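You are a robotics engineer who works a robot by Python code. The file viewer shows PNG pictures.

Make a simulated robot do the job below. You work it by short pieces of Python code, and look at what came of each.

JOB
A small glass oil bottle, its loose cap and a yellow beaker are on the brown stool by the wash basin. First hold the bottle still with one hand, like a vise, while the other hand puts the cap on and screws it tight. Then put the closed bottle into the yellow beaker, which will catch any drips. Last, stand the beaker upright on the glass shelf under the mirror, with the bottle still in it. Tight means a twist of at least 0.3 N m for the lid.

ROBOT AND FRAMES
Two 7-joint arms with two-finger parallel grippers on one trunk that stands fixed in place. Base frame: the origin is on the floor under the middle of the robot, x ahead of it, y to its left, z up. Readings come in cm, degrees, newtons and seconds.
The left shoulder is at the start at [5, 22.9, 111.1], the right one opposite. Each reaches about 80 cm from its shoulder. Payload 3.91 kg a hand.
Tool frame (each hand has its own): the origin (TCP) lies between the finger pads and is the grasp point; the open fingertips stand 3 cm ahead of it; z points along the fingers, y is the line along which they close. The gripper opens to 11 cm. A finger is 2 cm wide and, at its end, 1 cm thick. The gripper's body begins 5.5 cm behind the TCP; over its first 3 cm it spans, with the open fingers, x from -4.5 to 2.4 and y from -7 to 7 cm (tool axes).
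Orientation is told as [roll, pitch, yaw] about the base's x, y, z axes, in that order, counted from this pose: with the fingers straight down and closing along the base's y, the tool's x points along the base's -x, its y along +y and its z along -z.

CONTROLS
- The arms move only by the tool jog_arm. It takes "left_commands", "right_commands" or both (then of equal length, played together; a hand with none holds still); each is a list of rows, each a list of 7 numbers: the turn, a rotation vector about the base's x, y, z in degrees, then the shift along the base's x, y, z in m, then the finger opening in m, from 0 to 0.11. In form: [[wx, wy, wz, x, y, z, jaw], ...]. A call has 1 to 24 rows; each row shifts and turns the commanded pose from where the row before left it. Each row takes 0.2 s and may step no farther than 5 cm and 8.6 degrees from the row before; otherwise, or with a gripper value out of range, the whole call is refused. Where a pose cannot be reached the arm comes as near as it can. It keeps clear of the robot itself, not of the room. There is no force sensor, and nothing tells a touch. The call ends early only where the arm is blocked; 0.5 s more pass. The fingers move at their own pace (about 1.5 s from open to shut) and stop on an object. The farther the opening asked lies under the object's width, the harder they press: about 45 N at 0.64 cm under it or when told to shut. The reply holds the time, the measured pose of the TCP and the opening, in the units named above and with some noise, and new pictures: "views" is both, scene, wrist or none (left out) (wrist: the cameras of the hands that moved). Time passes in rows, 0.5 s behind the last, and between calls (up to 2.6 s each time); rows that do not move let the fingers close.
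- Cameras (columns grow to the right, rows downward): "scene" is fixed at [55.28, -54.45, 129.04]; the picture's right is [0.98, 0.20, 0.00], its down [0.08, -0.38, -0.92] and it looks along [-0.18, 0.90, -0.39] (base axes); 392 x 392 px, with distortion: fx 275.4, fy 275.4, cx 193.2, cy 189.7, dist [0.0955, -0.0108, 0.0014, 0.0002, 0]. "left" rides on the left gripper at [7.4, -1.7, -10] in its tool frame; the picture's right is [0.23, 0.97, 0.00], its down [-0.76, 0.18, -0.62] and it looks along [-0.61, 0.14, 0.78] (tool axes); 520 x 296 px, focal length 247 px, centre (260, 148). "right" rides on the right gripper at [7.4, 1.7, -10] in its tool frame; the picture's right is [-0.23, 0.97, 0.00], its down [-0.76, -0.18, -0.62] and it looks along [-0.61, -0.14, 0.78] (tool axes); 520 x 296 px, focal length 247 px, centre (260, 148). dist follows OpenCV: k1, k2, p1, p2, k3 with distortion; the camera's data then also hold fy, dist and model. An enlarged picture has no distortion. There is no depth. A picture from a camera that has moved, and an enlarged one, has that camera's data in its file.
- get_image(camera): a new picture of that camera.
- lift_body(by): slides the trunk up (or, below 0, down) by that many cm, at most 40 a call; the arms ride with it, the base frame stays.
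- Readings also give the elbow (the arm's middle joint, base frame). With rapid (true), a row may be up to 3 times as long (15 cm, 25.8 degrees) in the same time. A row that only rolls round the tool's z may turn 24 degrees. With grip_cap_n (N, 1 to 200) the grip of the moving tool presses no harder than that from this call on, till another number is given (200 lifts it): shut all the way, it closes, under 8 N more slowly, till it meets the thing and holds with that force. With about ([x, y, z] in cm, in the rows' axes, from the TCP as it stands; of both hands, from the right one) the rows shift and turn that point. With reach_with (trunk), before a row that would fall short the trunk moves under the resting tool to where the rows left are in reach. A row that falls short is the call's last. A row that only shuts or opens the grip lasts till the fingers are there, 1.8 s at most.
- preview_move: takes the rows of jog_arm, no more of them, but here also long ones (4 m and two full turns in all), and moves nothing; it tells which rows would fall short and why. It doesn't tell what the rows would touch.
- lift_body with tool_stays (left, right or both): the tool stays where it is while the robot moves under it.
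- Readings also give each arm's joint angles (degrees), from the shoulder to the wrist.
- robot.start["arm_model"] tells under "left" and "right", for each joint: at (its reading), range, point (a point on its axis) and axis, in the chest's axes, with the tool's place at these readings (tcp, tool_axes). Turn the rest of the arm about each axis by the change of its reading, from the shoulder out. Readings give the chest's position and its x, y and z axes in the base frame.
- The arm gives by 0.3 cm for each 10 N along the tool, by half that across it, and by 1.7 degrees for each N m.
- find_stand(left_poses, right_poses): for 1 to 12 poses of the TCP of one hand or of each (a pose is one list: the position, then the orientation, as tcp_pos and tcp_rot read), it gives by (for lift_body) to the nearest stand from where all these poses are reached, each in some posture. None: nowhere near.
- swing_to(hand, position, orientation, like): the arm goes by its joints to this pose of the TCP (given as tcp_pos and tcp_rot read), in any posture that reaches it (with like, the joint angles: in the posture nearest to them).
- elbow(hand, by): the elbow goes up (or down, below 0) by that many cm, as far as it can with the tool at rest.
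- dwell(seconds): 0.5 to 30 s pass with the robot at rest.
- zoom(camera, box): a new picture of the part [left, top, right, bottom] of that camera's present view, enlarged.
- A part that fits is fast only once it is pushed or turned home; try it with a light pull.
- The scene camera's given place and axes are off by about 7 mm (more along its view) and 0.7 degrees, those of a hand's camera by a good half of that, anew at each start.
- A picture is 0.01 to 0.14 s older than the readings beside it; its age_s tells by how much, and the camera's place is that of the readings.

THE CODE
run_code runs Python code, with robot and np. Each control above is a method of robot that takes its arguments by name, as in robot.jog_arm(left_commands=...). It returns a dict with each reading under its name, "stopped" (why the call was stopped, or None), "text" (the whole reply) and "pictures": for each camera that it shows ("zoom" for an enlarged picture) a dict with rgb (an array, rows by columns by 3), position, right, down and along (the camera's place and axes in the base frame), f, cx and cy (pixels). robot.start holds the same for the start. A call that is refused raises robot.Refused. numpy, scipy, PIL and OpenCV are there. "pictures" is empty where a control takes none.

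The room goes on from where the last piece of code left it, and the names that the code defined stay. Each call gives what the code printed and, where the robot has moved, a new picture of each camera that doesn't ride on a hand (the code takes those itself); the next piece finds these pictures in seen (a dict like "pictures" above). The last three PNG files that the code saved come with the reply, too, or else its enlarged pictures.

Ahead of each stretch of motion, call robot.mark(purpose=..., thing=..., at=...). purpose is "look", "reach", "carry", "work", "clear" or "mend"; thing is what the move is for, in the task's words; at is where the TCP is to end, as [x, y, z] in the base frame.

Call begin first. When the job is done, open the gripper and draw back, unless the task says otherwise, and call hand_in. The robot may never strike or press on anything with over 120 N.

Request:
begin()

```text
The code runs in /workdir/runs/start0.
t: 0.0
left_tcp_pos: [31.57, 46.05, 128.41]
left_tcp_rot: [-0.1, 0.0, 0.1]
left_finger_gap: 11.02
left_joint angles: [5.3, 135.2, 14.1, 75.8, 133.4, -115.2, -0.3]
left_elbow: [4.95, 44.25, 133.3]
right_tcp_pos: [28.5, 4.1, 135.67]
right_tcp_rot: [0.3, -0.2, 0.0]
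right_finger_gap: 11.03
right_joint angles: [162.5, -4.7, -111.8, 52.6, 163.9, -115.2, 60.4]
right_elbow: [14.93, -18.48, 140.32]
trunk travel left (down, up): [-33.1, 17.2]
chest position: [0.03, 0.04, 110.94]
chest axes: [[1.0, 0.0, 0.0], [0.0, 1.0, 0.0], [0.0, 0.0, 1.0]]
at 0 s; pictures: scene
```

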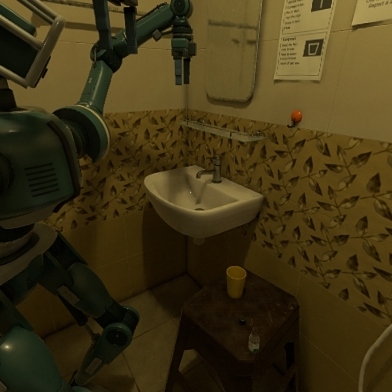

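```python
import numpy as np, json
from PIL import Image
print(robot.start.keys())
print(robot.start['text'])
print(json.dumps(robot.start['arm_model'],default=str))
def sv(p,n,sc=1,gam=1.0):
    a=(255*(p['rgb']/255.)**gam).astype(np.uint8)
    im=Image.fromarray(a)
    if sc!=1: im=im.resize((int(im.width*sc),int(im.height*sc)),Image.LANCZOS)
    im.save(n)
S=robot.get_image(camera='scene')['pictures']['scene']
L0=robot.get_image(camera='left')['pictures']['left']
R0=robot.get_image(camera='right')['pictures']['right']
sv(S,'s.png',2.5,0.6);sv(L0,'l.png',2,0.7);sv(R0,'r.png',2,0.7)
for p in (S,L0,R0): print({k:v for k,v in p.items() if k!='rgb'})
```

```text
dict_keys(['stopped', 'text', 't', 'left_tcp_pos', 'left_tcp_rot', 'left_finger_gap', 'left_joint angles', 'left_elbow', 'right_tcp_pos', 'right_tcp_rot', 'right_finger_gap', 'right_joint angles', 'right_elbow', 'trunk travel left (down, up)', 'chest position', 'chest axes', 'pictures', 'arm_model'])
t: 0.0
left_tcp_pos: [31.57, 46.05, 128.41]
left_tcp_rot: [-0.1, 0.0, 0.1]
left_finger_gap: 11.02
left_joint angles: [5.3, 135.2, 14.1, 75.8, 133.4, -115.2, -0.3]
left_elbow: [4.95, 44.25, 133.3]
right_tcp_pos: [28.5, 4.1, 135.67]
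right_tcp_rot: [0.3, -0.2, 0.0]
right_finger_gap: 11.03
right_joint angles: [162.5, -4.7, -111.8, 52.6, 163.9, -115.2, 60.4]
right_elbow: [14.93, -18.48, 140.32]
trunk travel left (down, up): [-33.1, 17.2]
chest position: [0.03, 0.04, 110.94]
chest axes: [[1.0, 0.0, 0.0], [0.0, 1.0, 0.0], [0.0, 0.0, 1.0]]
{"left": {"at": [5.33, 135.24, 14.08, 75.77, 133.36, -115.17, -0.28], "range": [[-66.0, 170.0], [-23.0, 147.0], [-147.0, 147.0], [2.0, 144.0], [-164.0, 164.0], [-115.0, 115.0], [-172.0, 172.0]], "point": [[5.0, 16.46, 0.0], [5.0, 22.9, 0.0], [4.39, 29.45, 6.58], [4.85, 44.38, 22.44], [12.94, 45.89, 27.78], [31.39, 46.0, 36.47], [31.4, 46.0, 30.97]], "axis": [[0.0, -1.0, 0.0], [0.9957, 0.0, 0.093], [0.066, -0.7041, -0.707], [0.3057, 0.6888, -0.6574], [-0.9045, -0.0056, -0.4265], [0.0064, -1.0, -0.0004], [-0.0013, -0.0004, 1.0]], "slides": [false, false, false, false, false, false, false], "tcp": [31.42, 46.01, 17.47], "tool_axes": [[-1.0, -0.0015, -0.0013], [-0.0015, 1.0, 0.0004], [0.0013, 0.0004, -1.0]]}, "right": {"at": [162.46, -4.75, -111.81, 52.63, 163.86, -115.16, 60.39], "range": [[-66.0, 170.0], [-23.0, 147.0], [-147.0, 147.0], [2.0, 144.0], [-164.0, 164.0], [-115.0, 115.0], [-172.0, 172.0]], "point": [[5.0, -16.46, 0.0], [5.0, -22.9, 0.0], [7.79, -22.13, 8.84], [14.98, -18.48, 29.09], [19.33, -11.93, 34.94], [28.41, 4.09, 43.71], [28.43, 4.11, 38.21]], "axis": [[0.0, -1.0, 0.0], [0.9535, 0.0, -0.3015], [0.3004, 0.0828, 0.9502], [-0.8945, 0.3702, 0.2506], [0.4455, 0.7856, 0.4295], [0.8698, -0.4935, 0.0005], [0.0027, 0.0039, -1.0]], "slides": [false, false, false, false, false, false, false], "tcp": [28.47, 4.17, 24.71], "tool_axes": [[-1.0, -0.0008, -0.0027], [-0.0008, 1.0, 0.0039], [0.0027, 0.0039, -1.0]]}}
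{'position': array([ 55.28, -54.45, 129.04]), 'right': array([0.9801, 0.1984, 0.    ]), 'down': array([ 0.0767, -0.3789, -0.9223]), 'along': array([-0.1829,  0.9039, -0.3865]), 'f': 275.4, 'cx': 193.2, 'cy': 189.7, 'fy': 275.4, 'dist': array([ 0.0955, -0.0108,  0.0014,  0.0002,  0.    ]), 'model': 'radial', 'age_s': 0.086}
{'position': array([ 24.18,  44.28, 138.57]), 'right': array([-0.2294,  0.9733,  0.0016]), 'down': array([0.761 , 0.1783, 0.6238]), 'along': array([ 0.6068,  0.1442, -0.7816]), 'f': 247.0, 'cx': 260.0, 'cy': 148.0, 'age_s': 0.05}
{'position': array([ 21.19,   5.86, 145.67]), 'right': array([0.2286, 0.9735, 0.0055]), 'down': array([ 0.7602, -0.182 ,  0.6236]), 'along': array([ 0.6081, -0.1383, -0.7817]), 'f': 247.0, 'cx': 260.0, 'cy': 148.0, 'age_s': 0.022}
at 0 s; pictures: s.png, l.png, r.png
```

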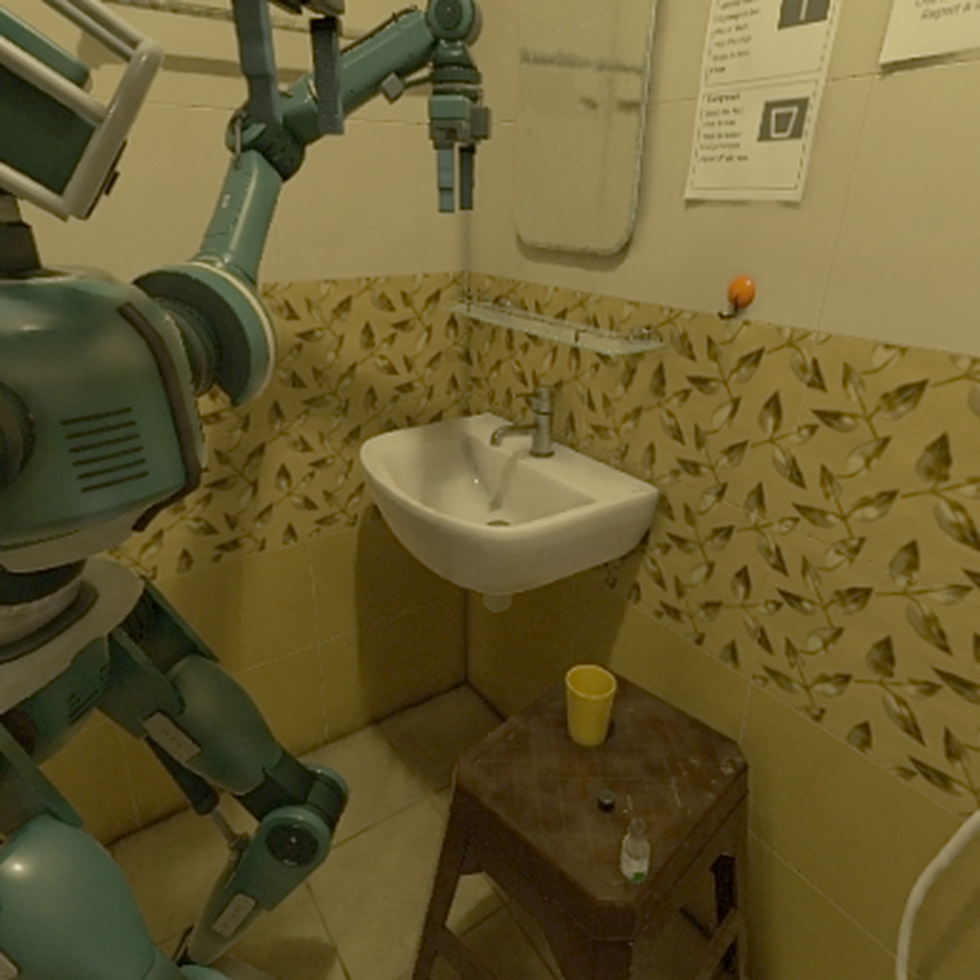

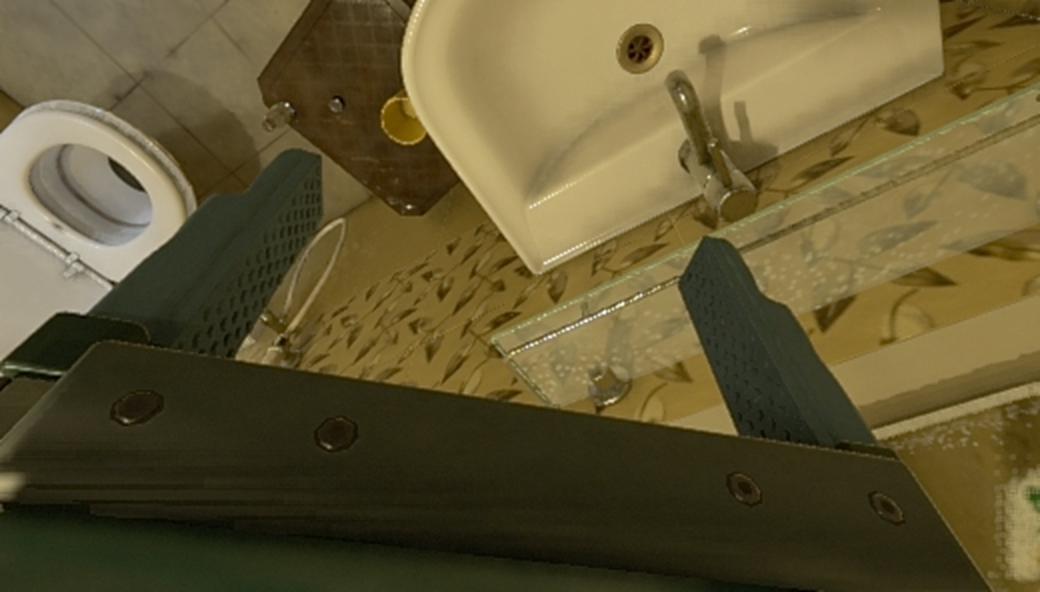

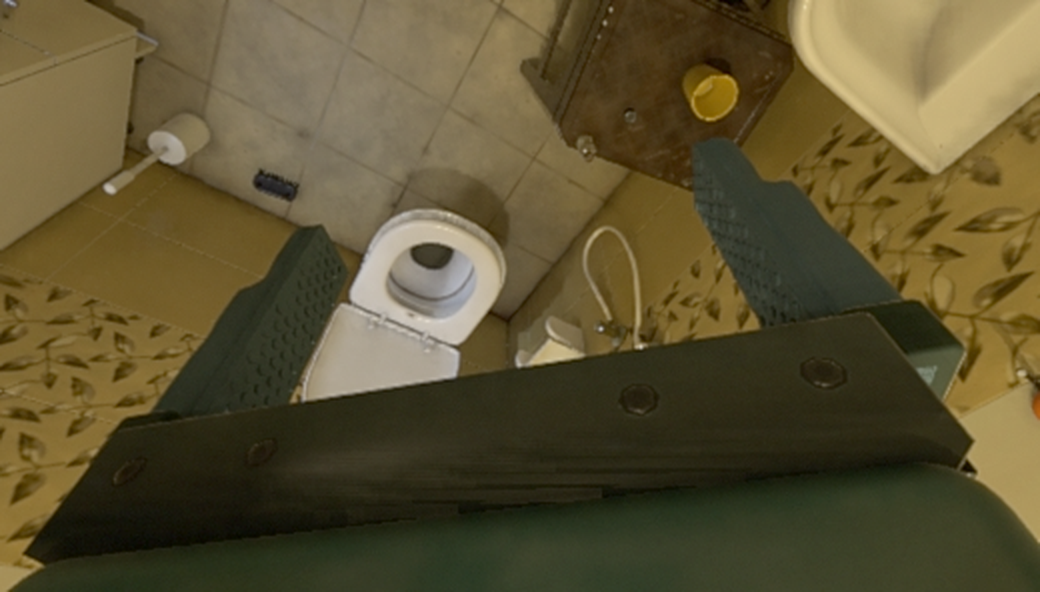

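```python
def zm(cam,box,n,gam=0.65,sc=1):
    r=robot.zoom(camera=cam,box=box)
    p=r['pictures']['zoom']; sv(p,n,sc,gam); print(n,p['rgb'].shape,p['f'],p['cx'],p['cy']); return p
Zs=zm('scene',[200,255,290,365],'zs.png')
Zl=zm('left',[120,20,240,100],'zl.png')
Zr=zm('right',[270,15,390,95],'zr.png')
```

```text
zs.png (392, 392, 3) 1029.2 5.8 -239.7
zl.png (296, 520, 3) 914.1 556.0 473.6
zr.png (296, 520, 3) 914.1 1.0 492.1
at 0 s; pictures: zs.png, zl.png, zr.png
```

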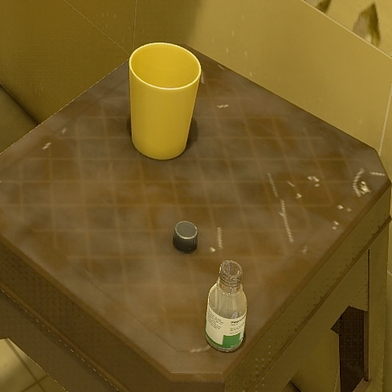

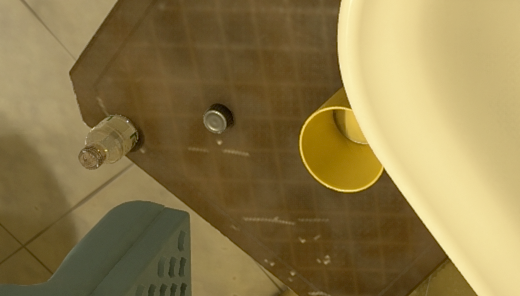

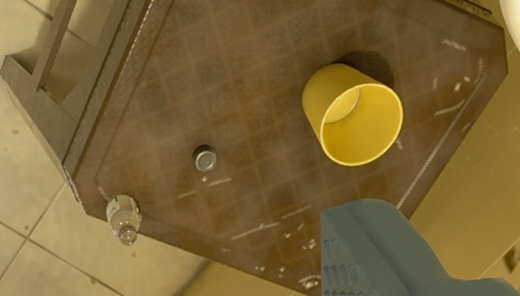

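```python
Zs2=zm('scene',[222,305,272,360],'zs.png',sc=2.5)
Zl2=zm('left',[125,38,185,72],'zl.png',sc=2)
Zr2=zm('right',[275,48,335,84],'zr.png',sc=2)
```

```text
zs.png (392, 392, 3) 2082.0 -200.0 -850.9
zl.png (296, 520, 3) 2141.0 1170.0 954.0
zr.png (296, 520, 3) 2031.2 -110.0 822.2
at 0 s; pictures: zs.png, zl.png, zr.png
```

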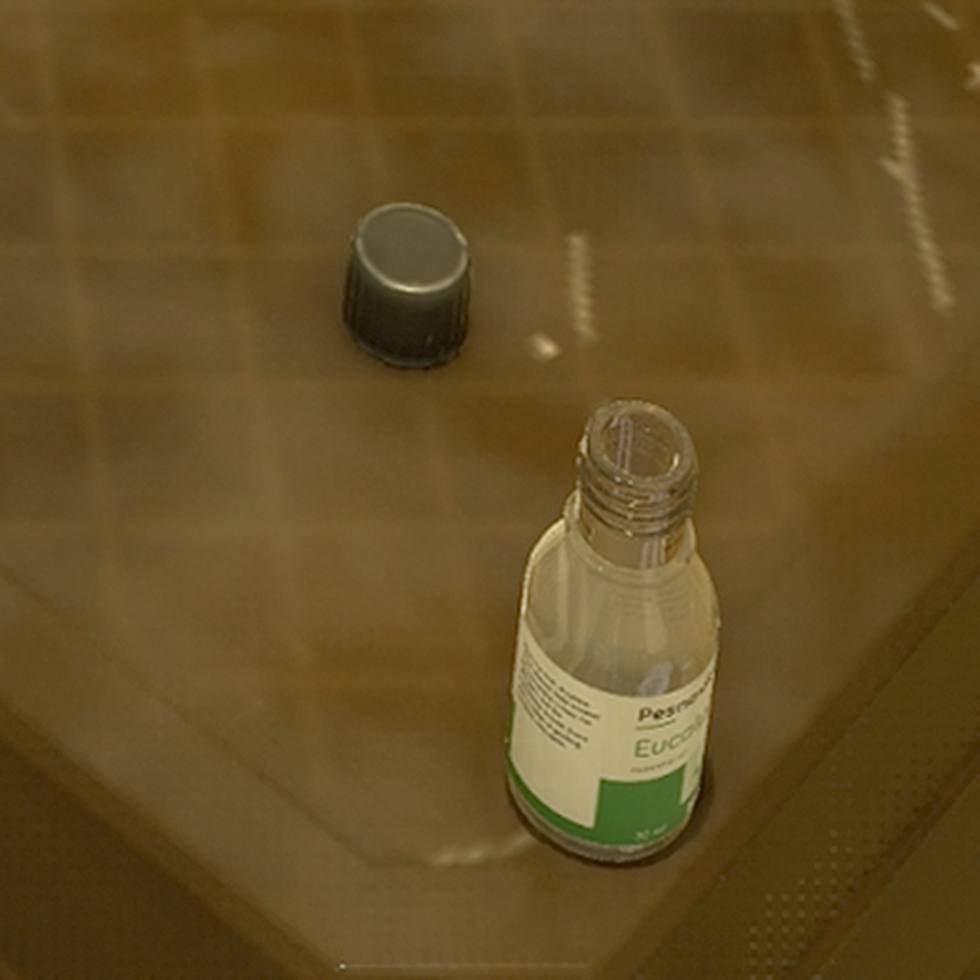

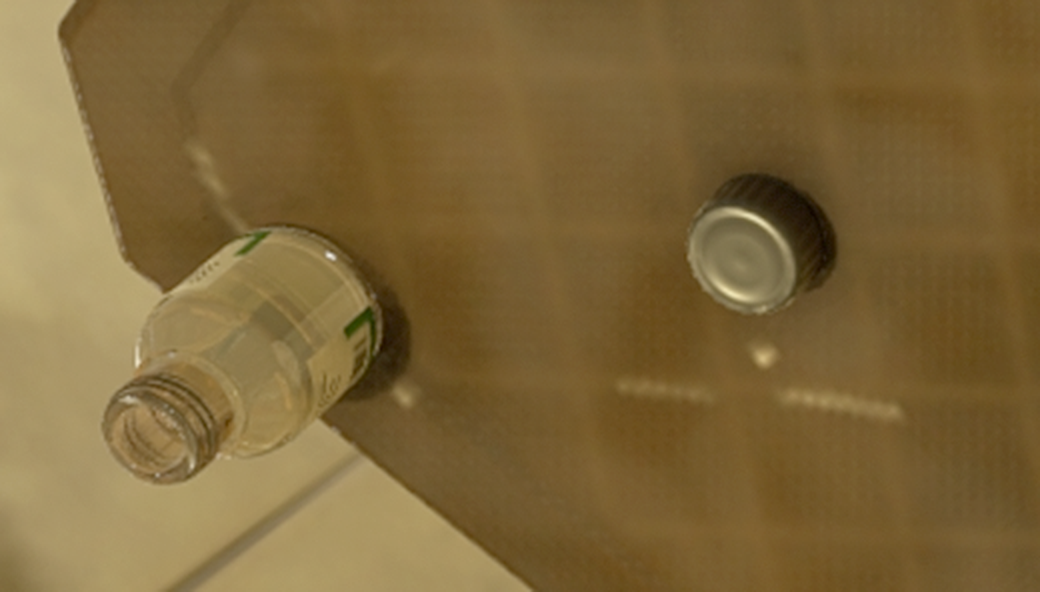

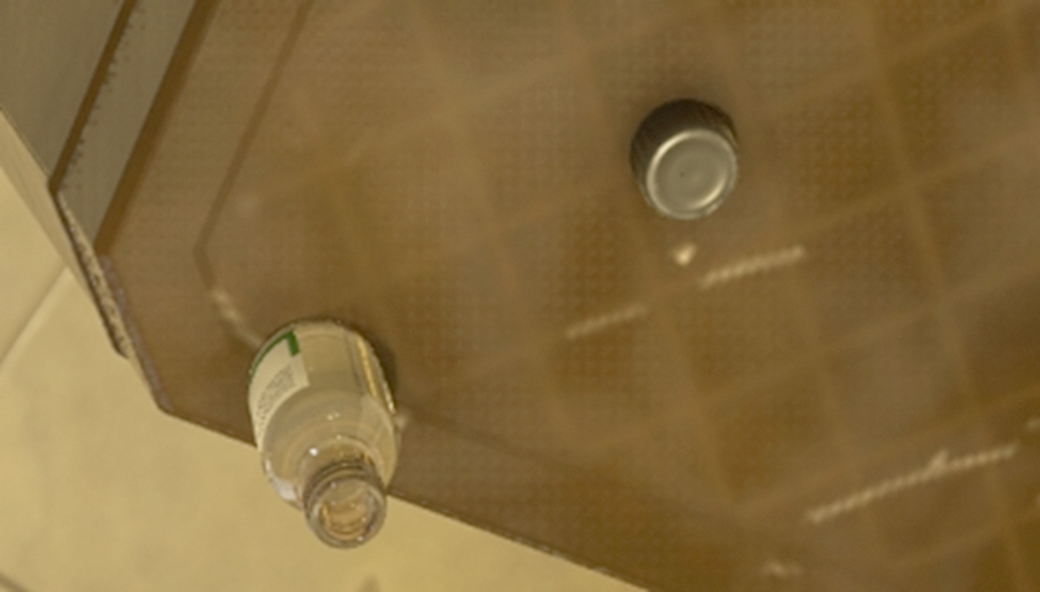

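```python
import cv2
def ray(p,u,v,sc=1):
    u=(u+0.5)/sc-0.5; v=(v+0.5)/sc-0.5
    if 'dist' in p and p['dist'] is not None:
        K=np.array([[p['f'],0,p['cx']],[0,p['fy'],p['cy']],[0,0,1.]])
        x,y=cv2.undistortPoints(np.array([[[u,v]]],float),K,np.array(p['dist']))[0,0]
    else: x,y=(u-p['cx'])/p['f'],(v-p['cy'])/p['f']
    d=p['along']+x*p['right']+y*p['down']
    return np.array(p['position'],float),d/np.linalg.norm(d)
def tri(*rs):
    A=np.zeros((3,3));b=np.zeros(3)
    for o,d in rs:
        M=np.eye(3)-np.outer(d,d);A+=M;b+=M@o
    x=np.linalg.solve(A,b)
    return x.round(2),[round(float(np.linalg.norm(np.cross(x-o,d))),2) for o,d in rs]
def onz(r,z):
    o,d=r;return (o+d*(z-o[2])/d[2]).round(2)
def proj(p,X,sc=1):
    d=np.array(X,float)-p['position'];z=d@p['along'];x=d@p['right']/z;y=d@p['down']/z
    if 'dist' in p and p['dist'] is not None:
        r2=x*x+y*y;k=1+p['dist'][0]*r2+p['dist'][1]*r2*r2;x*=k;y*=k
    return (np.array([p['cx']+p['f']*x,p['cy']+p['f']*y])+0.5)*sc-0.5
print('cap top',tri(ray(Zs2,410,248,2.5),ray(Zl2,743,259,2),ray(Zr2,688,173,2)))
print('bottle top',tri(ray(Zs2,638,443,2.5),ray(Zl2,151,437,2),ray(Zr2,346,510,2)))
print('speck',tri(ray(Zs2,544,347,2.5),ray(Zl2,764,354,2),ray(Zr2,684,255,2)))
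print('beaker top',tri(ray(Zs,165,66),ray(Zl,343,148),ray(Zr,362,124)))
print('corner',tri(ray(Zs2,596,966,2.5),ray(Zl2,124,260,2),ray(Zr2,164,408,2)))
Zs3=zm('scene',[170,90,280,170],'zs.png',sc=2.5)
Zl3=zm('left',[230,30,520,230],'zl.png',sc=2)
Zs4=zm('scene',[215,255,260,305],'zr.png',sc=2)
```

```text
cap top (array([57.72, 19.61, 51.03]), [0.19, 0.61, 0.42])
bottle top (array([61.29, 10.42, 57.23]), [0.12, 0.59, 0.48])
speck (array([60.31, 19.55, 49.22]), [0.2, 0.59, 0.39])
beaker top (array([54.49, 32.71, 59.09]), [0.13, 0.46, 0.33])
corner (array([61.23,  6.9 , 49.43]), [0.09, 0.62, 0.55])
zs.png (392, 392, 3) 989.3 83.2 408.0
zl.png (296, 520, 3) 365.6 135.2 174.6
zr.png (392, 392, 3) 2214.7 -155.8 -518.9
at 0 s; pictures: zs.png, zl.png, zr.png
```

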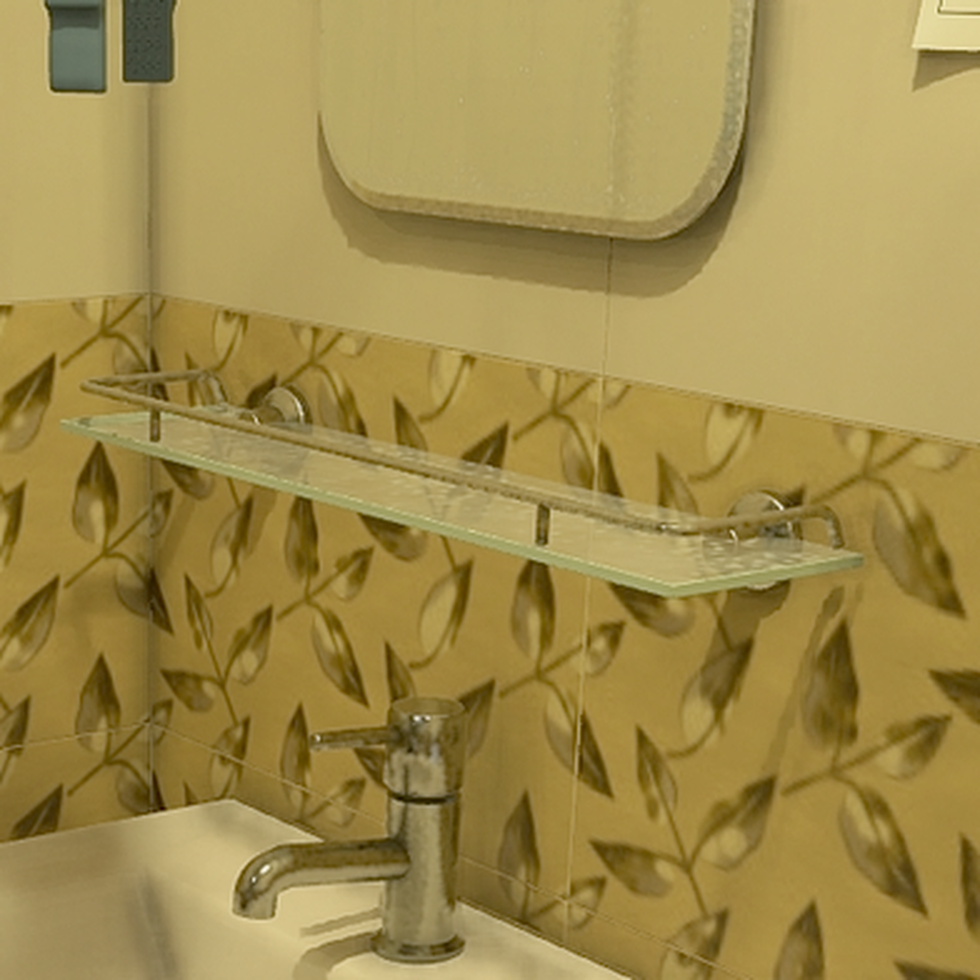

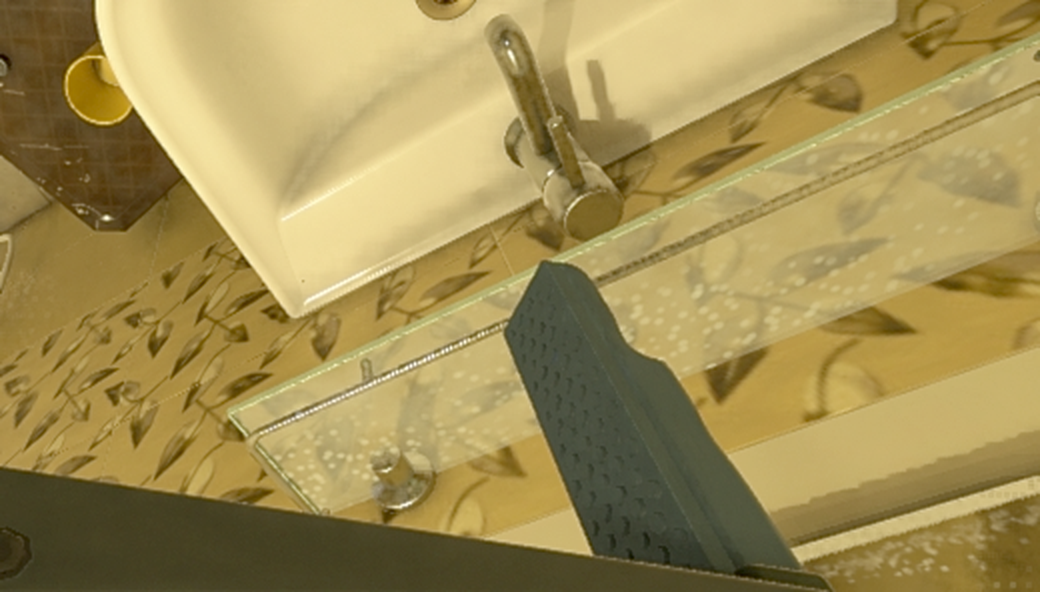

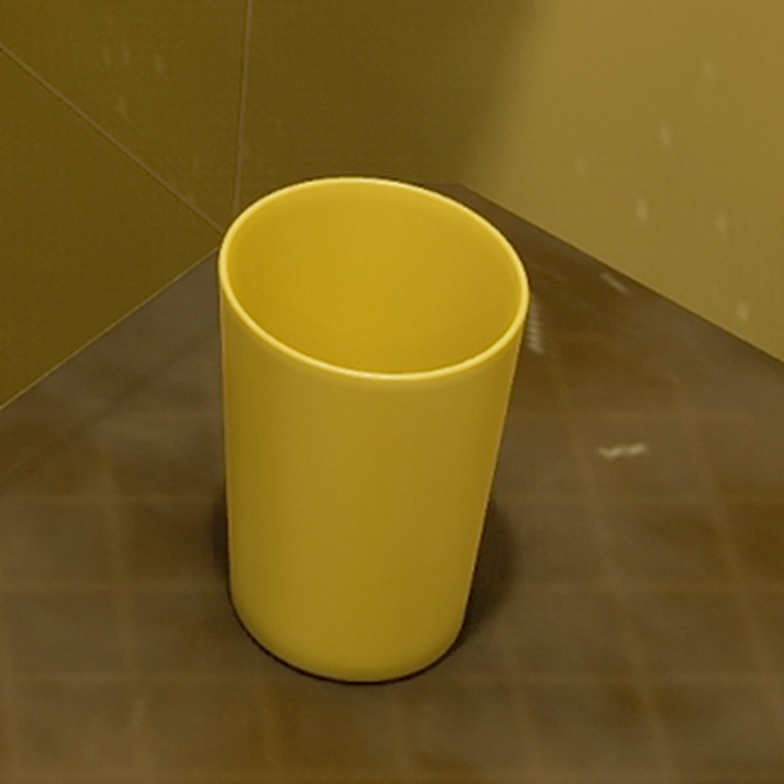

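```python
c1=tri(ray(Zs3,672,588,2.5),ray(Zl3,229,412,2));print('shelf front right corner',c1)
print('rail post base',tri(ray(Zs3,542,543,2.5),ray(Zl3,365,362,2)))
print('rail corner',tri(ray(Zs3,668,527,2.5),ray(Zl3,251,440,2)))
print('tap top',tri(ray(Zs3,427,706,2.5),ray(Zl3,593,214,2)))
z=c1[0][2]
print('back right',onz(ray(Zs3,862,557,2.5),z),'front left',onz(ray(Zs3,62,423,2.5),z), 'back left', onz(ray(Zs3,215,405,2.5),z))
for uv in [(229,412),(322,514),(600,243),(1038,38),(450,467),(750,350),(1038,245)]: print(uv,onz(ray(Zl3,*uv,2),z))
print('basin back right corner',tri(ray(S,657,491,2.5),ray(L0,538,273,2),ray(R0,935,172,2)))
zb=tri(ray(S,657,491,2.5),ray(L0,538,273,2),ray(R0,935,172,2))[0][2]
for uv in [(538,273),(470,195),(420,125),(403,80),(402,50),(415,5),(943,75)]: print('basin',onz(ray(L0,*uv,2),zb))
for uv in [(657,491),(590,513),(520,531),(470,530),(420,513),(380,483),(361,455),(375,438),(490,414)]: print('basinS',onz(ray(S,*uv,2.5),zb))
for uv in [(457,760),(605,903),(634,903),(747,766),(737,742),(600,668)]: print('stool',onz(ray(S,*uv,2.5),49.3))
# sizes
def width(p,a,b,X,sc):
    r1=ray(p,*a,sc);r2=ray(p,*b,sc);return np.arccos(r1[1]@r2[1])*np.linalg.norm(np.array(X)-p['position'])
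print('cap',width(Zl2,(689,259),(797,259),[57.7,19.6,51],2),width(Zr2,(632,160),(738,160),[57.7,19.6,50],2),width(Zs2,(344,290),(471,290),[57.7,19.6,50],2.5))
print('bottle',width(Zs2,(512,690),(716,700),[61.3,10.4,52],2.5),width(Zr2,(250,420),(394,400),[61.3,10.4,52],2),'neck',width(Zs2,(579,470),(698,470),[61.3,10.4,57],2.5))
print('beaker',width(Zs4,(219,270),(530,290),[54.5,32.7,59],2),width(Zs4,(230,590),(465,610),[54.5,32.7,50],2))
for zz in range(49,59): print(zz,proj(Zs2,[61.3,10.4,zz],2.5).round())
```

```text
shelf front right corner (array([ 54.19,  48.8 , 106.19]), [0.31, 0.31])
rail post base (array([ 48.35,  55.49, 106.45]), [0.34, 0.34])
rail corner (array([ 53.86,  50.14, 108.49]), [0.36, 0.36])
tap top (array([41.82, 70.69, 94.46]), [0.28, 0.28])
back right [ 61.87  55.47 106.19] front left [ 19.02  82.95 106.19] back left [ 26.22  91.02 106.19]
(229, 412) [ 54.62  48.89 106.19]
(322, 514) [ 62.64  57.02 106.19]
(600, 243) [ 38.76  64.94 106.19]
(1038, 38) [ 25.47  78.   106.19]
(450, 467) [ 56.16  63.83 106.19]
(750, 350) [ 43.14  76.73 106.19]
(1038, 245) [ 33.76  86.74 106.19]
basin back right corner (array([63.1 , 55.93, 81.55]), [0.38, 0.56, 0.28])
basin [63.72 56.24 81.55]
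basin [53.88 44.79 81.55]
basin [46.41 37.67 81.55]
basin [41.89 35.34 81.55]
basin [38.89 34.98 81.55]
basin [34.43 35.91 81.55]
basin [27.91 92.52 81.55]
basinS [62.73 55.6  81.55]
basinS [52.25 44.78 81.55]
basinS [42.4  36.49 81.55]
basinS [35.01 35.32 81.55]
basinS [26.03 39.45 81.55]
basinS [15.89 49.54 81.55]
basinS [ 7.84 61.67 81.55]
basinS [ 7.17 71.38 81.55]
basinS [27.11 91.88 81.55]
stool [35.48 23.24 49.3 ]
stool [57.78  5.91 49.3 ]
stool [61.13  6.66 49.3 ]
stool [77.44 31.28 49.3 ]
stool [76.69 35.85 49.3 ]
stool [55.54 48.86 49.3 ]
cap 2.035186432535068 2.425789229505547 2.339118938263119
bottle 3.345541743336444 3.4165320146266347 neck 1.913594213285667
beaker 7.354701894190459 5.737471215519981
49 [605. 799.]
50 [610. 757.]
51 [615. 715.]
52 [620. 673.]
53 [625. 630.]
54 [630. 587.]
55 [635. 543.]
56 [640. 499.]
57 [645. 455.]
58 [650. 410.]
at 0 s; pictures: none, as the robot has not moved
```

```python
from scipy.spatial.transform import Rotation as Ro, Slerp
from scipy.optimize import least_squares
AM=robot.start['arm_model']
R_DOWN=np.diag([-1.,1,-1])
def rpy2R(r): return Ro.from_euler('xyz',r,degrees=True).as_matrix()@R_DOWN
def R2rpy(R): return Ro.from_matrix(R@R_DOWN.T).as_euler('xyz',degrees=True)
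def fk(h,q,cz):
    m=AM[h];R=np.eye(3);t=np.zeros(3);pts=[]
    for i in range(7):
        a=np.array(m['axis'][i]);a/=np.linalg.norm(a);p=np.array(m['point'][i])
        pts.append(R@p+t)
        Ri=Ro.from_rotvec(a*np.radians(q[i]-m['at'][i])).as_matrix()
        t=t+R@(p-Ri@p);R=R@Ri
    o=np.array([0,0,cz])
    return R@np.array(m['tcp'])+t+o,R@np.array(m['tool_axes']).T,np.array(pts)+o
def ik(h,P,R,cz,q0,w=0.002,el=None):
    rg=np.array(AM[h]['range'])
    def f(q):
        p,r,pts=fk(h,q,cz)
        e=[p-P,Ro.from_matrix(r@R.T).as_rotvec()*30,w*(q-q0)]
        if el is not None: e.append(0.05*(pts[3]-el))
        return np.concatenate(e)
    s=least_squares(f,np.clip(q0,rg[:,0]+.01,rg[:,1]-.01),bounds=(rg[:,0],rg[:,1]))
    return s.x,np.linalg.norm(s.fun[:6])
def side(yaw,pitch):
    y,p=np.radians([yaw,pitch]);z=np.array([np.cos(y)*np.cos(p),np.sin(y)*np.cos(p),-np.sin(p)])
    x=np.array([np.cos(y)*np.sin(p),np.sin(y)*np.sin(p),np.cos(p)])
    return np.column_stack([x,np.cross(z,x),z])
def down(yaw): return rpy2R([0,0,yaw])
print(R2rpy(side(60,8)))
for yaw in (45,55,65):
  print(yaw,robot.find_stand(left_poses=[[57.7,19.6,52.6,0,0,0],[61.3,10.4,59,0,0,0],[61.3,10.4,62,0,0,0],[54.5,32.7,59,0,0,0],[54.5,32.7,70,0,0,0]],right_poses=[[61.3,10.4,52.3,*R2rpy(side(yaw,8))]])['text'])
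rng=np.random.default_rng(0)
def sols(h,P,R,cz,n=25):
    rg=np.array(AM[h]['range']);out=[]
    for i in range(n):
        q,e=ik(h,np.array(P),R,cz,rng.uniform(rg[:,0],rg[:,1]),w=1e-4)
        if e<0.1: out.append(q)
    for q in sorted(out,key=lambda q:q[2]): print(q.round(),fk(h,q,cz)[2][3].round())
print('left over bottle');sols('left',[61.3,10.4,59],down(0),80,14)
print('right bottle');sols('right',[61.3,10.4,52.3],side(60,8),80,14)
```

```text
[   0.   82. -120.]
45 by: -30.0
55 by: -30.0
65 by: -30.0
left over bottle
[ 105.    3. -137.   46.  135.  -71.   29.] [35. 23. 86.]
[  89.   10.  -92.   46.  -90.   88. -144.] [36. 26. 79.]
[  82.    9.  -74.   46. -106.   95. -145.] [36. 26. 76.]
[  74.    6.  -53.   46.   54. -102.   31.] [35. 24. 73.]
[  71.    3.  -43.   46.   44. -105.   28.] [35. 23. 71.]
[  65.   -9.  -12.   46.    7. -111.   15.] [34. 18. 69.]
right bottle
[  71.    8. -109.   56. -117.  -22.   20.] [ 34. -25.  69.]
[  54.    8.  -73.   56.  -21.   15. -107.] [ 30. -26.  62.]
[  54.    8.  -73.   56.  -22.   15. -106.] [ 30. -26.  62.]
[ 50.   7. -64.  56. -44.  17. -92.] [ 29. -25.  61.]
[  33.  -19.   -1.   56. -117.   49.  -82.] [ 23. -13.  57.]
[ 33. -23.   6.  56.  58. -52.  95.] [ 22. -11.  57.]
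at 0 s; pictures: scene
```

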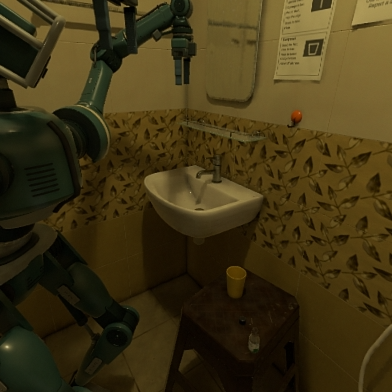

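```python
ST=dict(robot.start)
def pose(h): return np.array(ST[h+'_tcp_pos'],float),rpy2R(ST[h+'_tcp_rot'])
def onerow(h,P,R,j):
    p,r=pose(h);return [*Ro.from_matrix(R@r.T).as_rotvec(degrees=True),*((np.array(P)-p)/100),j]
r=robot.preview_move(left_commands=[onerow('left',[57,19.6,92],down(0),0.05)],right_commands=[onerow('right',[56.3,1.7,85],side(60,8),0.07)])
print(r)
Za=zm('scene',[60,0,210,150],'za.png',sc=2.5)
Zb=zm('scene',[0,200,190,390],'zb.png',sc=2.5,gam=0.5)
Zc=zm('scene',[130,150,280,300],'zc.png',sc=2.5)
```

```text
{'stopped': None, 'text': 'left hand would fall short: row 1 (row 1: joint 1, 2 at its end (1 is at the shoulder); short by 5.0 cm and 0.0 degrees; another posture of the arm reaches the last pose; with reach_with the robot looks for a place from which the rows are in reach)', 'left hand would fall short': 'row 1 (row 1: joint 1, 2 at its end (1 is at the shoulder); short by 5.0 cm and 0.0 degrees; another posture of the arm reaches the last pose; with reach_with the robot looks for a place from which the rows are in reach)', 'pictures': {}}
za.png (392, 392, 3) 733.5 347.2 491.3
zb.png (392, 392, 3) 591.6 398.6 -20.1
zc.png (392, 392, 3) 726.0 165.5 105.1
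at 0 s; pictures: scene, za.png, zb.png, zc.png
```

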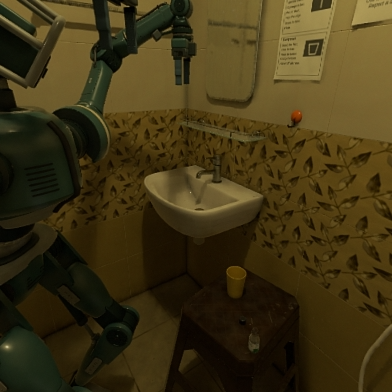

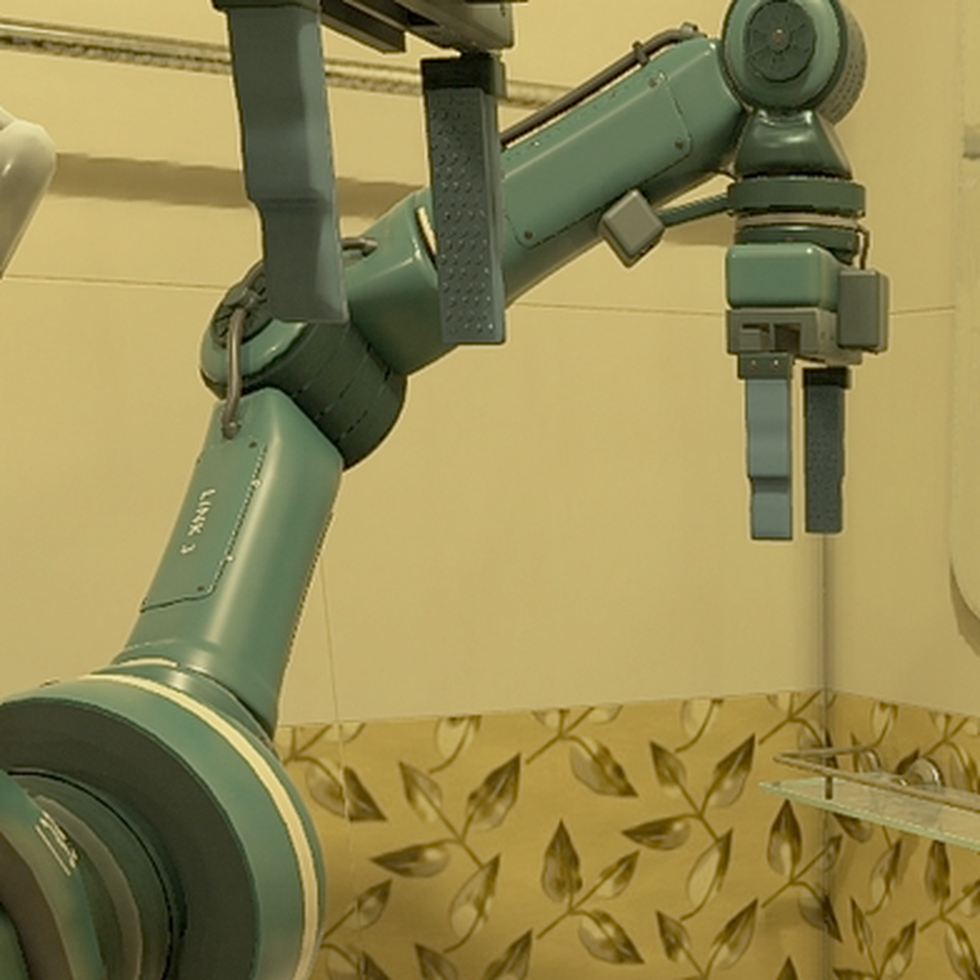

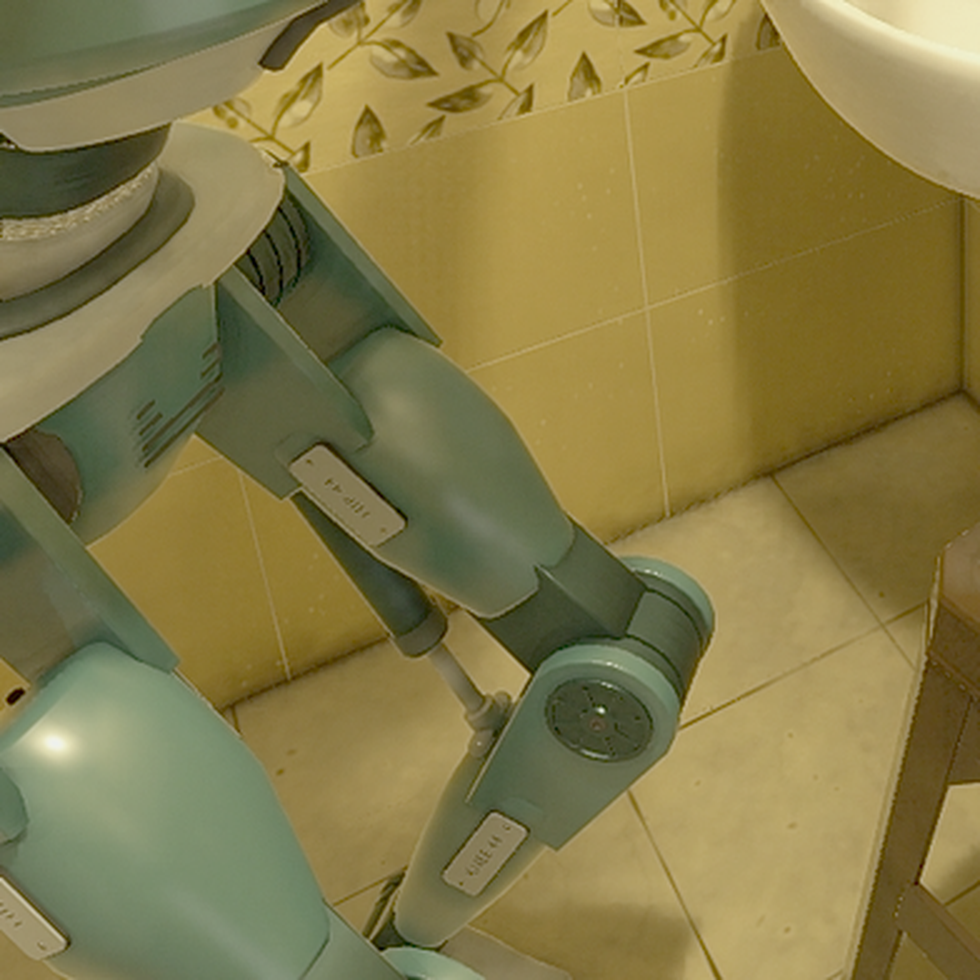

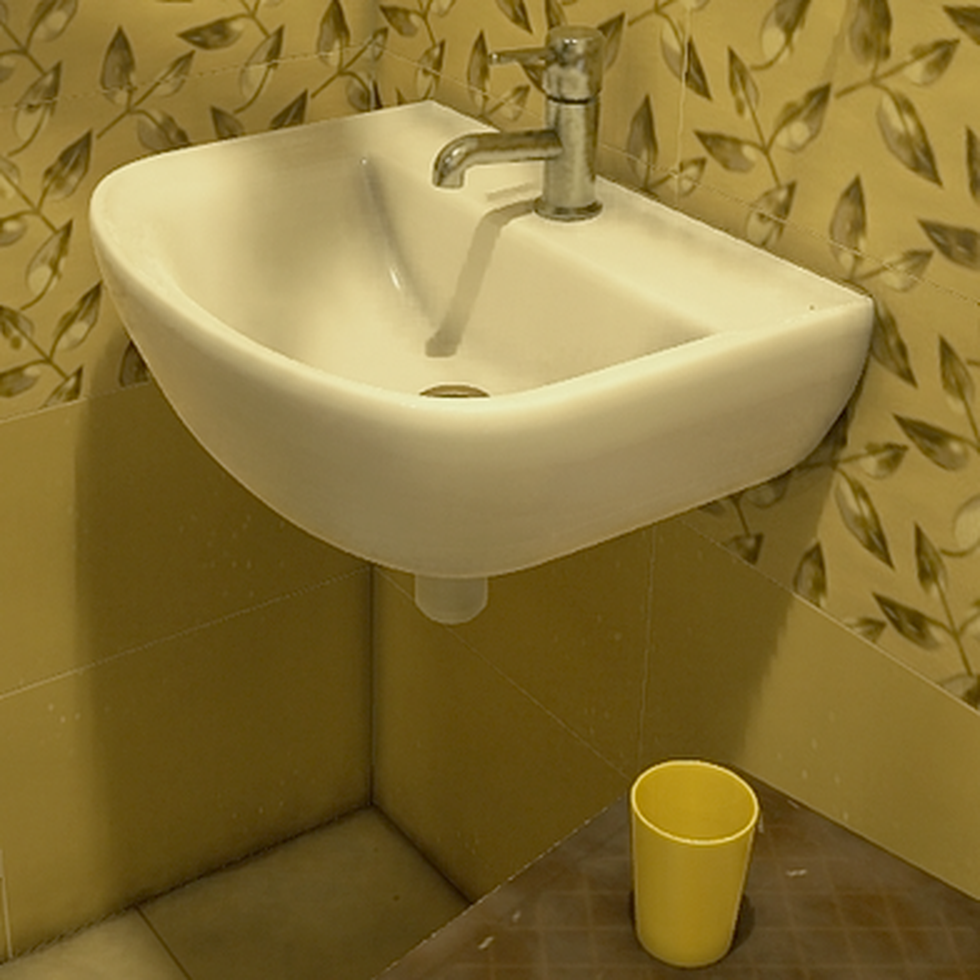

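```python
def ony(r,y):
    o,d=r;return (o+d*(y-o[1])/d[1]).round(1)
for y in (8,12,16): print('knee',ony(ray(Zb,596,720,2.5),y),'hip',ony(ray(Zb,280,250,2.5),y+4),'ankle',ony(ray(Zb,420,990,2.5),y))
for cz in (82,86,90):
    print('cz',cz)
    for P in ([57.7,19.6,52.6],[57.7,19.6,64],[61.3,10.4,59],[61.3,10.4,62],[54.5,32.7,70],[54.5,32.7,59.5]):
        q,e=ik('left',np.array(P),down(0),cz,np.array([65,-9,-12,46,7,-105,15.]));print(P,q.round(),round(e,2),fk('left',q,cz)[2][3].round())
    for yaw in (50,60):
      for back in (0,9):
        P=np.array([61.3,10.4,52.3])-side(yaw,8)[:,2]*back
        q,e=ik('right',P,side(yaw,8),cz,np.array([40,0,-30,46,80,-35,90.]));print('R',yaw,q.round(),round(e,2),fk('right',q,cz)[2][3].round())
```

```text
knee [16.2  8.  46.2] hip [-3.1 12.  76.9] ankle [-1.7  8.  13.7]
knee [13.7 12.  40.9] hip [-6.7 16.  73.8] ankle [-5.4 12.   6.3]
knee [11.2 16.  35.6] hip [-10.2  20.   70.7] ankle [-9.1 16.  -1.1]
cz 82
[57.7, 19.6, 52.6] [  48.    2.  -10.   64.    9. -111.    9.] 0.0 [29. 24. 63.]
[57.7, 19.6, 64] [  66.   19.  -41.   68.   50. -115.   30.] 0.0 [33. 32. 71.]
[61.3, 10.4, 59] [  64.   -9.  -12.   45.    7. -109.   15.] 0.0 [33. 18. 70.]
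[61.3, 10.4, 62] [  66.   -9.  -11.   46.    7. -112.   15.] 0.0 [34. 18. 71.]
[54.5, 32.7, 70] [  78.  -20.   56.   75.  -70. -115.  -47.] 0.0 [34. 14. 77.]
[54.5, 32.7, 59.5] [  58.  -14.   40.   76.  -45. -115.  -38.] 0.0 [32. 17. 67.]
R 50 [ 31.  -8. -27.  59.  77. -24. 109.] 0.0 [ 22. -17.  57.]
R 50 [ 16.  -1. -21.  84.  63. -34. 122.] 0.0 [ 16. -21.  53.]
R 60 [ 36.  -8. -25.  51.  89. -36.  96.] 0.0 [ 25. -18.  58.]
R 60 [ 25.   6. -27.  76.  85. -38. 111.] 0.0 [ 20. -25.  55.]
cz 86
[57.7, 19.6, 52.6] [  45.    2.  -10.   60.    9. -105.    8.] 0.0 [28. 24. 66.]
[57.7, 19.6, 64] [  59.   15.  -31.   68.   38. -115.   24.] 0.0 [32. 30. 72.]
[61.3, 10.4, 59] [  61.   -9.  -12.   43.    7. -104.   15.] 0.0 [33. 18. 73.]
[61.3, 10.4, 62] [  63.   -9.  -12.   45.    7. -108.   15.] 0.0 [33. 18. 74.]
[54.5, 32.7, 70] [  70.  -18.   51.   76.  -61. -115.  -45.] 0.0 [34. 15. 77.]
[54.5, 32.7, 59.5] [  50.   -8.   30.   74.  -30. -115.  -29.] 0.0 [30. 20. 67.]
R 50 [ 31. -12. -22.  49.  90. -26.  88.] 0.0 [ 22. -16.  61.]
R 50 [ 17.   1. -25.  77.  76. -28. 111.] 0.0 [ 16. -23.  57.]
R 60 [ 37. -11. -19.  40.  95. -38.  81.] 0.0 [ 25. -16.  63.]
R 60 [ 24.   4. -25.  69.  91. -39.  99.] 0.0 [ 19. -24.  58.]
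cz 90
[57.7, 19.6, 52.6] [ 44.   2. -10.  55.   8. -99.   8.] 0.0 [28. 23. 69.]
[57.7, 19.6, 64] [  51.    5.  -15.   66.   17. -115.   13.] 0.0 [30. 25. 72.]
[61.3, 10.4, 59] [ 59.  -9. -13.  39.   7. -98.  15.] 0.0 [32. 18. 76.]
[61.3, 10.4, 62] [  60.   -9.  -12.   42.    7. -102.   15.] 0.0 [33. 18. 77.]
[54.5, 32.7, 70] [  63.  -16.   45.   76.  -52. -115.  -41.] 0.0 [33. 16. 77.]
[54.5, 32.7, 59.5] [  41.   15.   -2.   72.   14. -113.   -3.] 0.0 [26. 31. 69.]
R 50 [ 34. -16. -10.  34.  99. -31.  66.] 0.0 [ 23. -14.  67.]
R 50 [ 17.  -1. -23.  69.  89. -28.  94.] 0.0 [ 16. -22.  61.]
R 60 [ 45. -15.  -8.  16. 103. -43.  59.] 0.01 [ 27. -14.  70.]
R 60 [ 24.   0. -21.  59.  95. -42.  87.] 0.0 [ 19. -22.  62.]
at 0 s; pictures: none, as the robot has not moved
```

```python
B=np.array([61.3,10.4,49.3]);CAP=np.array([57.7,19.6,49.3]);BK=np.array([54.5,32.7,49.3])
RR=side(58,8)
DZ=24
PRpre=B+[0,0,4.5]-RR[:,2]*9
PLpre=np.array([57.7,19.6,60.5])
qR,e=ik('right',PRpre+[0,0,DZ],RR,110.94,np.array([28,4,-35,66,95,-35,95.]));print(qR.round(),e)
qL,e=ik('left',PLpre+[0,0,DZ],down(148),110.94,np.array([52,2,-10,64,10,-110,160.]));print(qL.round(),e)
for h,q1 in (('right',qR),('left',qL)):
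    q0=np.array(ST[h+'_joint angles'])
    for s in np.linspace(0,1,11):
        p,R,pts=fk(h,q0+(q1-q0)*s,110.94)
        p0=fk(h,q0,110.94)[0];p1=fk(h,q1,110.94)[0];u=(p1-p0)/np.linalg.norm(p1-p0)
        print(h,round(s,1),p.round(),R[:,2].round(2),'wr',pts[5].round(),'el',pts[3].round(),'dev',np.linalg.norm(np.cross(p-p0,u)).round())
```

```text
[ 25.   8. -32.  72.  95. -32. 103.] 0.0003238222811099475
[  50.    3.  -11.   66.   12. -115.  158.] 0.00022803199235783207
right 0.0 [ 28.   4. 136.] [ 0.  0. -1.] wr [ 28.   4. 155.] el [ 15. -19. 140.] dev 0.0
right 0.1 [ 33.   7. 131.] [-0.1   0.12 -0.99] wr [ 35.   5. 149.] el [ 21. -19. 137.] dev 4.0
right 0.2 [ 37.  10. 125.] [-0.2   0.27 -0.94] wr [ 41.   5. 143.] el [ 27. -20. 133.] dev 7.0
right 0.3 [ 40.  12. 120.] [-0.28  0.43 -0.86] wr [ 46.   4. 137.] el [ 31. -20. 127.] dev 9.0
right 0.4 [ 43.  15. 116.] [-0.34  0.6  -0.73] wr [ 49.   3. 130.] el [ 34. -21. 121.] dev 12.0
right 0.5 [ 45.  16. 112.] [-0.34  0.75 -0.56] wr [ 52.   2. 123.] el [ 36. -22. 114.] dev 13.0
right 0.6 [ 48.  17. 108.] [-0.28  0.88 -0.39] wr [ 54.  -0. 115.] el [ 36. -23. 106.] dev 14.0
right 0.7 [ 52.  16. 102.] [-0.14  0.96 -0.23] wr [ 54.  -3. 107.] el [ 34. -24. 100.] dev 14.0
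right 0.8 [55. 13. 96.] [ 0.07  0.99 -0.12] wr [53. -6. 98.] el [ 30. -24.  93.] dev 12.0
right 0.9 [57.  9. 88.] [ 0.3   0.95 -0.09] wr [51. -9. 90.] el [ 26. -25.  88.] dev 7.0
right 1.0 [57.  3. 79.] [ 0.52  0.84 -0.14] wr [ 47. -13.  82.] el [ 20. -26.  84.] dev 0.0
left 0.0 [ 31.  46. 128.] [ 0. -0. -1.] wr [ 31.  46. 147.] el [  5.  44. 133.] dev 0.0
left 0.1 [ 31.  53. 123.] [ 0.04 -0.05 -1.  ] wr [ 30.  54. 142.] el [  4.  49. 128.] dev 9.0
left 0.2 [ 31.  59. 117.] [ 0.06 -0.09 -0.99] wr [ 30.  60. 136.] el [  4.  52. 121.] dev 17.0
left 0.3 [ 32.  62. 109.] [ 0.05 -0.14 -0.99] wr [ 31.  64. 128.] el [  6.  54. 115.] dev 24.0
left 0.4 [ 34.  62. 101.] [ 0.02 -0.18 -0.98] wr [ 34.  65. 119.] el [  8.  54. 108.] dev 28.0
left 0.5 [38. 59. 93.] [-0.02 -0.2  -0.98] wr [ 38.  63. 112.] el [ 12.  52. 102.] dev 30.0
left 0.6 [42. 54. 87.] [-0.06 -0.21 -0.98] wr [ 43.  58. 106.] el [16. 49. 97.] dev 29.0
left 0.7 [47. 47. 83.] [-0.09 -0.19 -0.98] wr [ 48.  51. 102.] el [20. 44. 94.] dev 25.0
left 0.8 [51. 39. 81.] [-0.1  -0.14 -0.99] wr [ 53.  42. 100.] el [24. 38. 92.] dev 19.0
left 0.9 [55. 30. 82.] [-0.07 -0.08 -0.99] wr [ 56.  31. 101.] el [28. 31. 92.] dev 10.0
left 1.0 [58. 20. 84.] [ 0.  0. -1.] wr [ 58.  20. 103.] el [30. 24. 93.] dev 0.0
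at 0 s; pictures: none, as the robot has not moved
```

```python
q0=np.array(ST['left_joint angles'])
def pathinfo(q1,h='left',q0=q0,cz=110.94,pr=False):
    p0=fk(h,q0,cz)[0];p1=fk(h,q1,cz)[0];u=(p1-p0)/np.linalg.norm(p1-p0);dev=0;sh=99;zmin=999
    for s in np.linspace(0,1,13):
        p,R,pts=fk(h,q0+(q1-q0)*s,cz);d=np.linalg.norm(np.cross(p-p0,u));dev=max(dev,d)
        sh=min(sh,(103.3-p[0]-p[1])/1.414);zmin=min(zmin,p[2])
        if pr: print(round(s,2),p.round(),R[:,2].round(2),'wr',pts[5].round(),'el',pts[3].round(),round(d))
    return round(dev,1),round(sh,1),round(zmin-p1[2],1)
for W in ([45,15,108],[40,15,110],[35,15,112],[45,10,112],[40,22,112],[35,22,115],[50,15,110]):
  for tilt in (0,20,40):
    for q3 in (-15,-40):
        R=Ro.from_euler('y',-tilt,degrees=True).as_matrix()@down(100)
        P=np.array(W)+19*R[:,2]
        rg=np.array(AM['left']['range'])
        def f(q):
            p,r,_=fk('left',q,110.94);return np.r_[p-P,Ro.from_matrix(r@R.T).as_rotvec()*30,(q[2]-q3)*0.1]
        s=least_squares(f,[50,5,q3,80,20,-100,110],bounds=(rg[:,0],rg[:,1]))
        if np.linalg.norm(s.fun)<0.3: print(W,tilt,P.round(),s.x.round(),fk('left',s.x,110.94)[2][3].round(),pathinfo(s.x))
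```

```text
[45, 15, 108] 20 [51. 15. 90.] [  49.   24.  -40.  104.   38. -109.  145.] [28. 34. 93.] (np.float64(26.7), np.float64(10.1), np.float64(-4.0))
[45, 15, 108] 40 [57. 15. 93.] [  36.    1.  -15.  104.   -0. -100.  115.] [25. 23. 87.] (np.float64(30.6), np.float64(6.4), np.float64(-9.2))
[45, 15, 108] 40 [57. 15. 93.] [ 49.  24. -40. 104.  24. -94. 142.] [28. 34. 93.] (np.float64(29.2), np.float64(7.0), np.float64(-6.6))
[40, 15, 110] 20 [46. 15. 92.] [  48.   27.  -40.  116.   42. -115.  152.] [27. 36. 93.] (np.float64(25.0), np.float64(12.3), np.float64(-3.9))
[40, 15, 110] 40 [52. 15. 95.] [  33.   -0.  -15.  116.   -2. -109.  114.] [23. 22. 86.] (np.float64(29.7), np.float64(8.6), np.float64(-9.9))
[40, 15, 110] 40 [52. 15. 95.] [  48.   27.  -40.  116.   26. -102.  147.] [27. 36. 93.] (np.float64(27.6), np.float64(9.6), np.float64(-6.7))
[35, 15, 112] 40 [47. 15. 97.] [  48.   30.  -40.  127.   30. -110.  152.] [26. 37. 94.] (np.float64(26.1), np.float64(11.8), np.float64(-6.7))
[45, 10, 112] 20 [51. 10. 94.] [  55.   16.  -41.  101.   37. -115.  148.] [31. 30. 95.] (np.float64(28.5), np.float64(10.4), np.float64(-6.6))
[45, 10, 112] 40 [57. 10. 97.] [  41.  -10.  -15.  101.  -10. -104.  113.] [27. 17. 89.] (np.float64(33.7), np.float64(6.2), np.float64(-12.9))
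[45, 10, 112] 40 [57. 10. 97.] [  54.   15.  -40.  101.   20. -102.  142.] [30. 29. 94.] (np.float64(31.2), np.float64(7.5), np.float64(-9.7))
[40, 22, 112] 20 [46. 22. 94.] [  52.   43.  -40.  118.   55. -108.  150.] [24. 43. 98.] (np.float64(21.1), np.float64(12.5), np.float64(-2.0))
[40, 22, 112] 40 [52. 22. 97.] [  37.   20.  -15.  118.   19. -109.  123.] [24. 33. 89.] (np.float64(24.7), np.float64(9.2), np.float64(-6.3))
[40, 22, 112] 40 [52. 22. 97.] [ 52.  43. -40. 118.  40. -95. 147.] [24. 43. 98.] (np.float64(23.7), np.float64(9.4), np.float64(-4.0))
[35, 22, 115] 20 [41. 22. 97.] [  55.   49.  -40.  128.   65. -112.  159.] [ 23.  45. 100.] (np.float64(18.9), np.float64(14.7), np.float64(-1.7))
[35, 22, 115] 40 [ 47.  22. 100.] [  55.   49.  -40.  128.   47. -101.  154.] [ 23.  45. 100.] (np.float64(21.5), np.float64(12.1), np.float64(-3.9))
[50, 15, 110] 20 [56. 15. 92.] [  45.    1.  -15.   91.    8. -115.  117.] [28. 23. 91.] (np.float64(30.0), np.float64(6.8), np.float64(-7.1))
[50, 15, 110] 20 [56. 15. 92.] [  56.   20.  -40.   91.   38. -106.  139.] [30. 33. 96.] (np.float64(28.1), np.float64(8.0), np.float64(-5.0))
[50, 15, 110] 40 [62. 15. 95.] [ 45.   1. -15.  91.   2. -96. 115.] [28. 23. 91.] (np.float64(31.7), np.float64(3.8), np.float64(-9.6))
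[50, 15, 110] 40 [62. 15. 95.] [ 56.  20. -40.  91.  26. -90. 137.] [30. 33. 96.] (np.float64(30.5), np.float64(4.7), np.float64(-7.7))
at 0 s; pictures: none, as the robot has not moved
```

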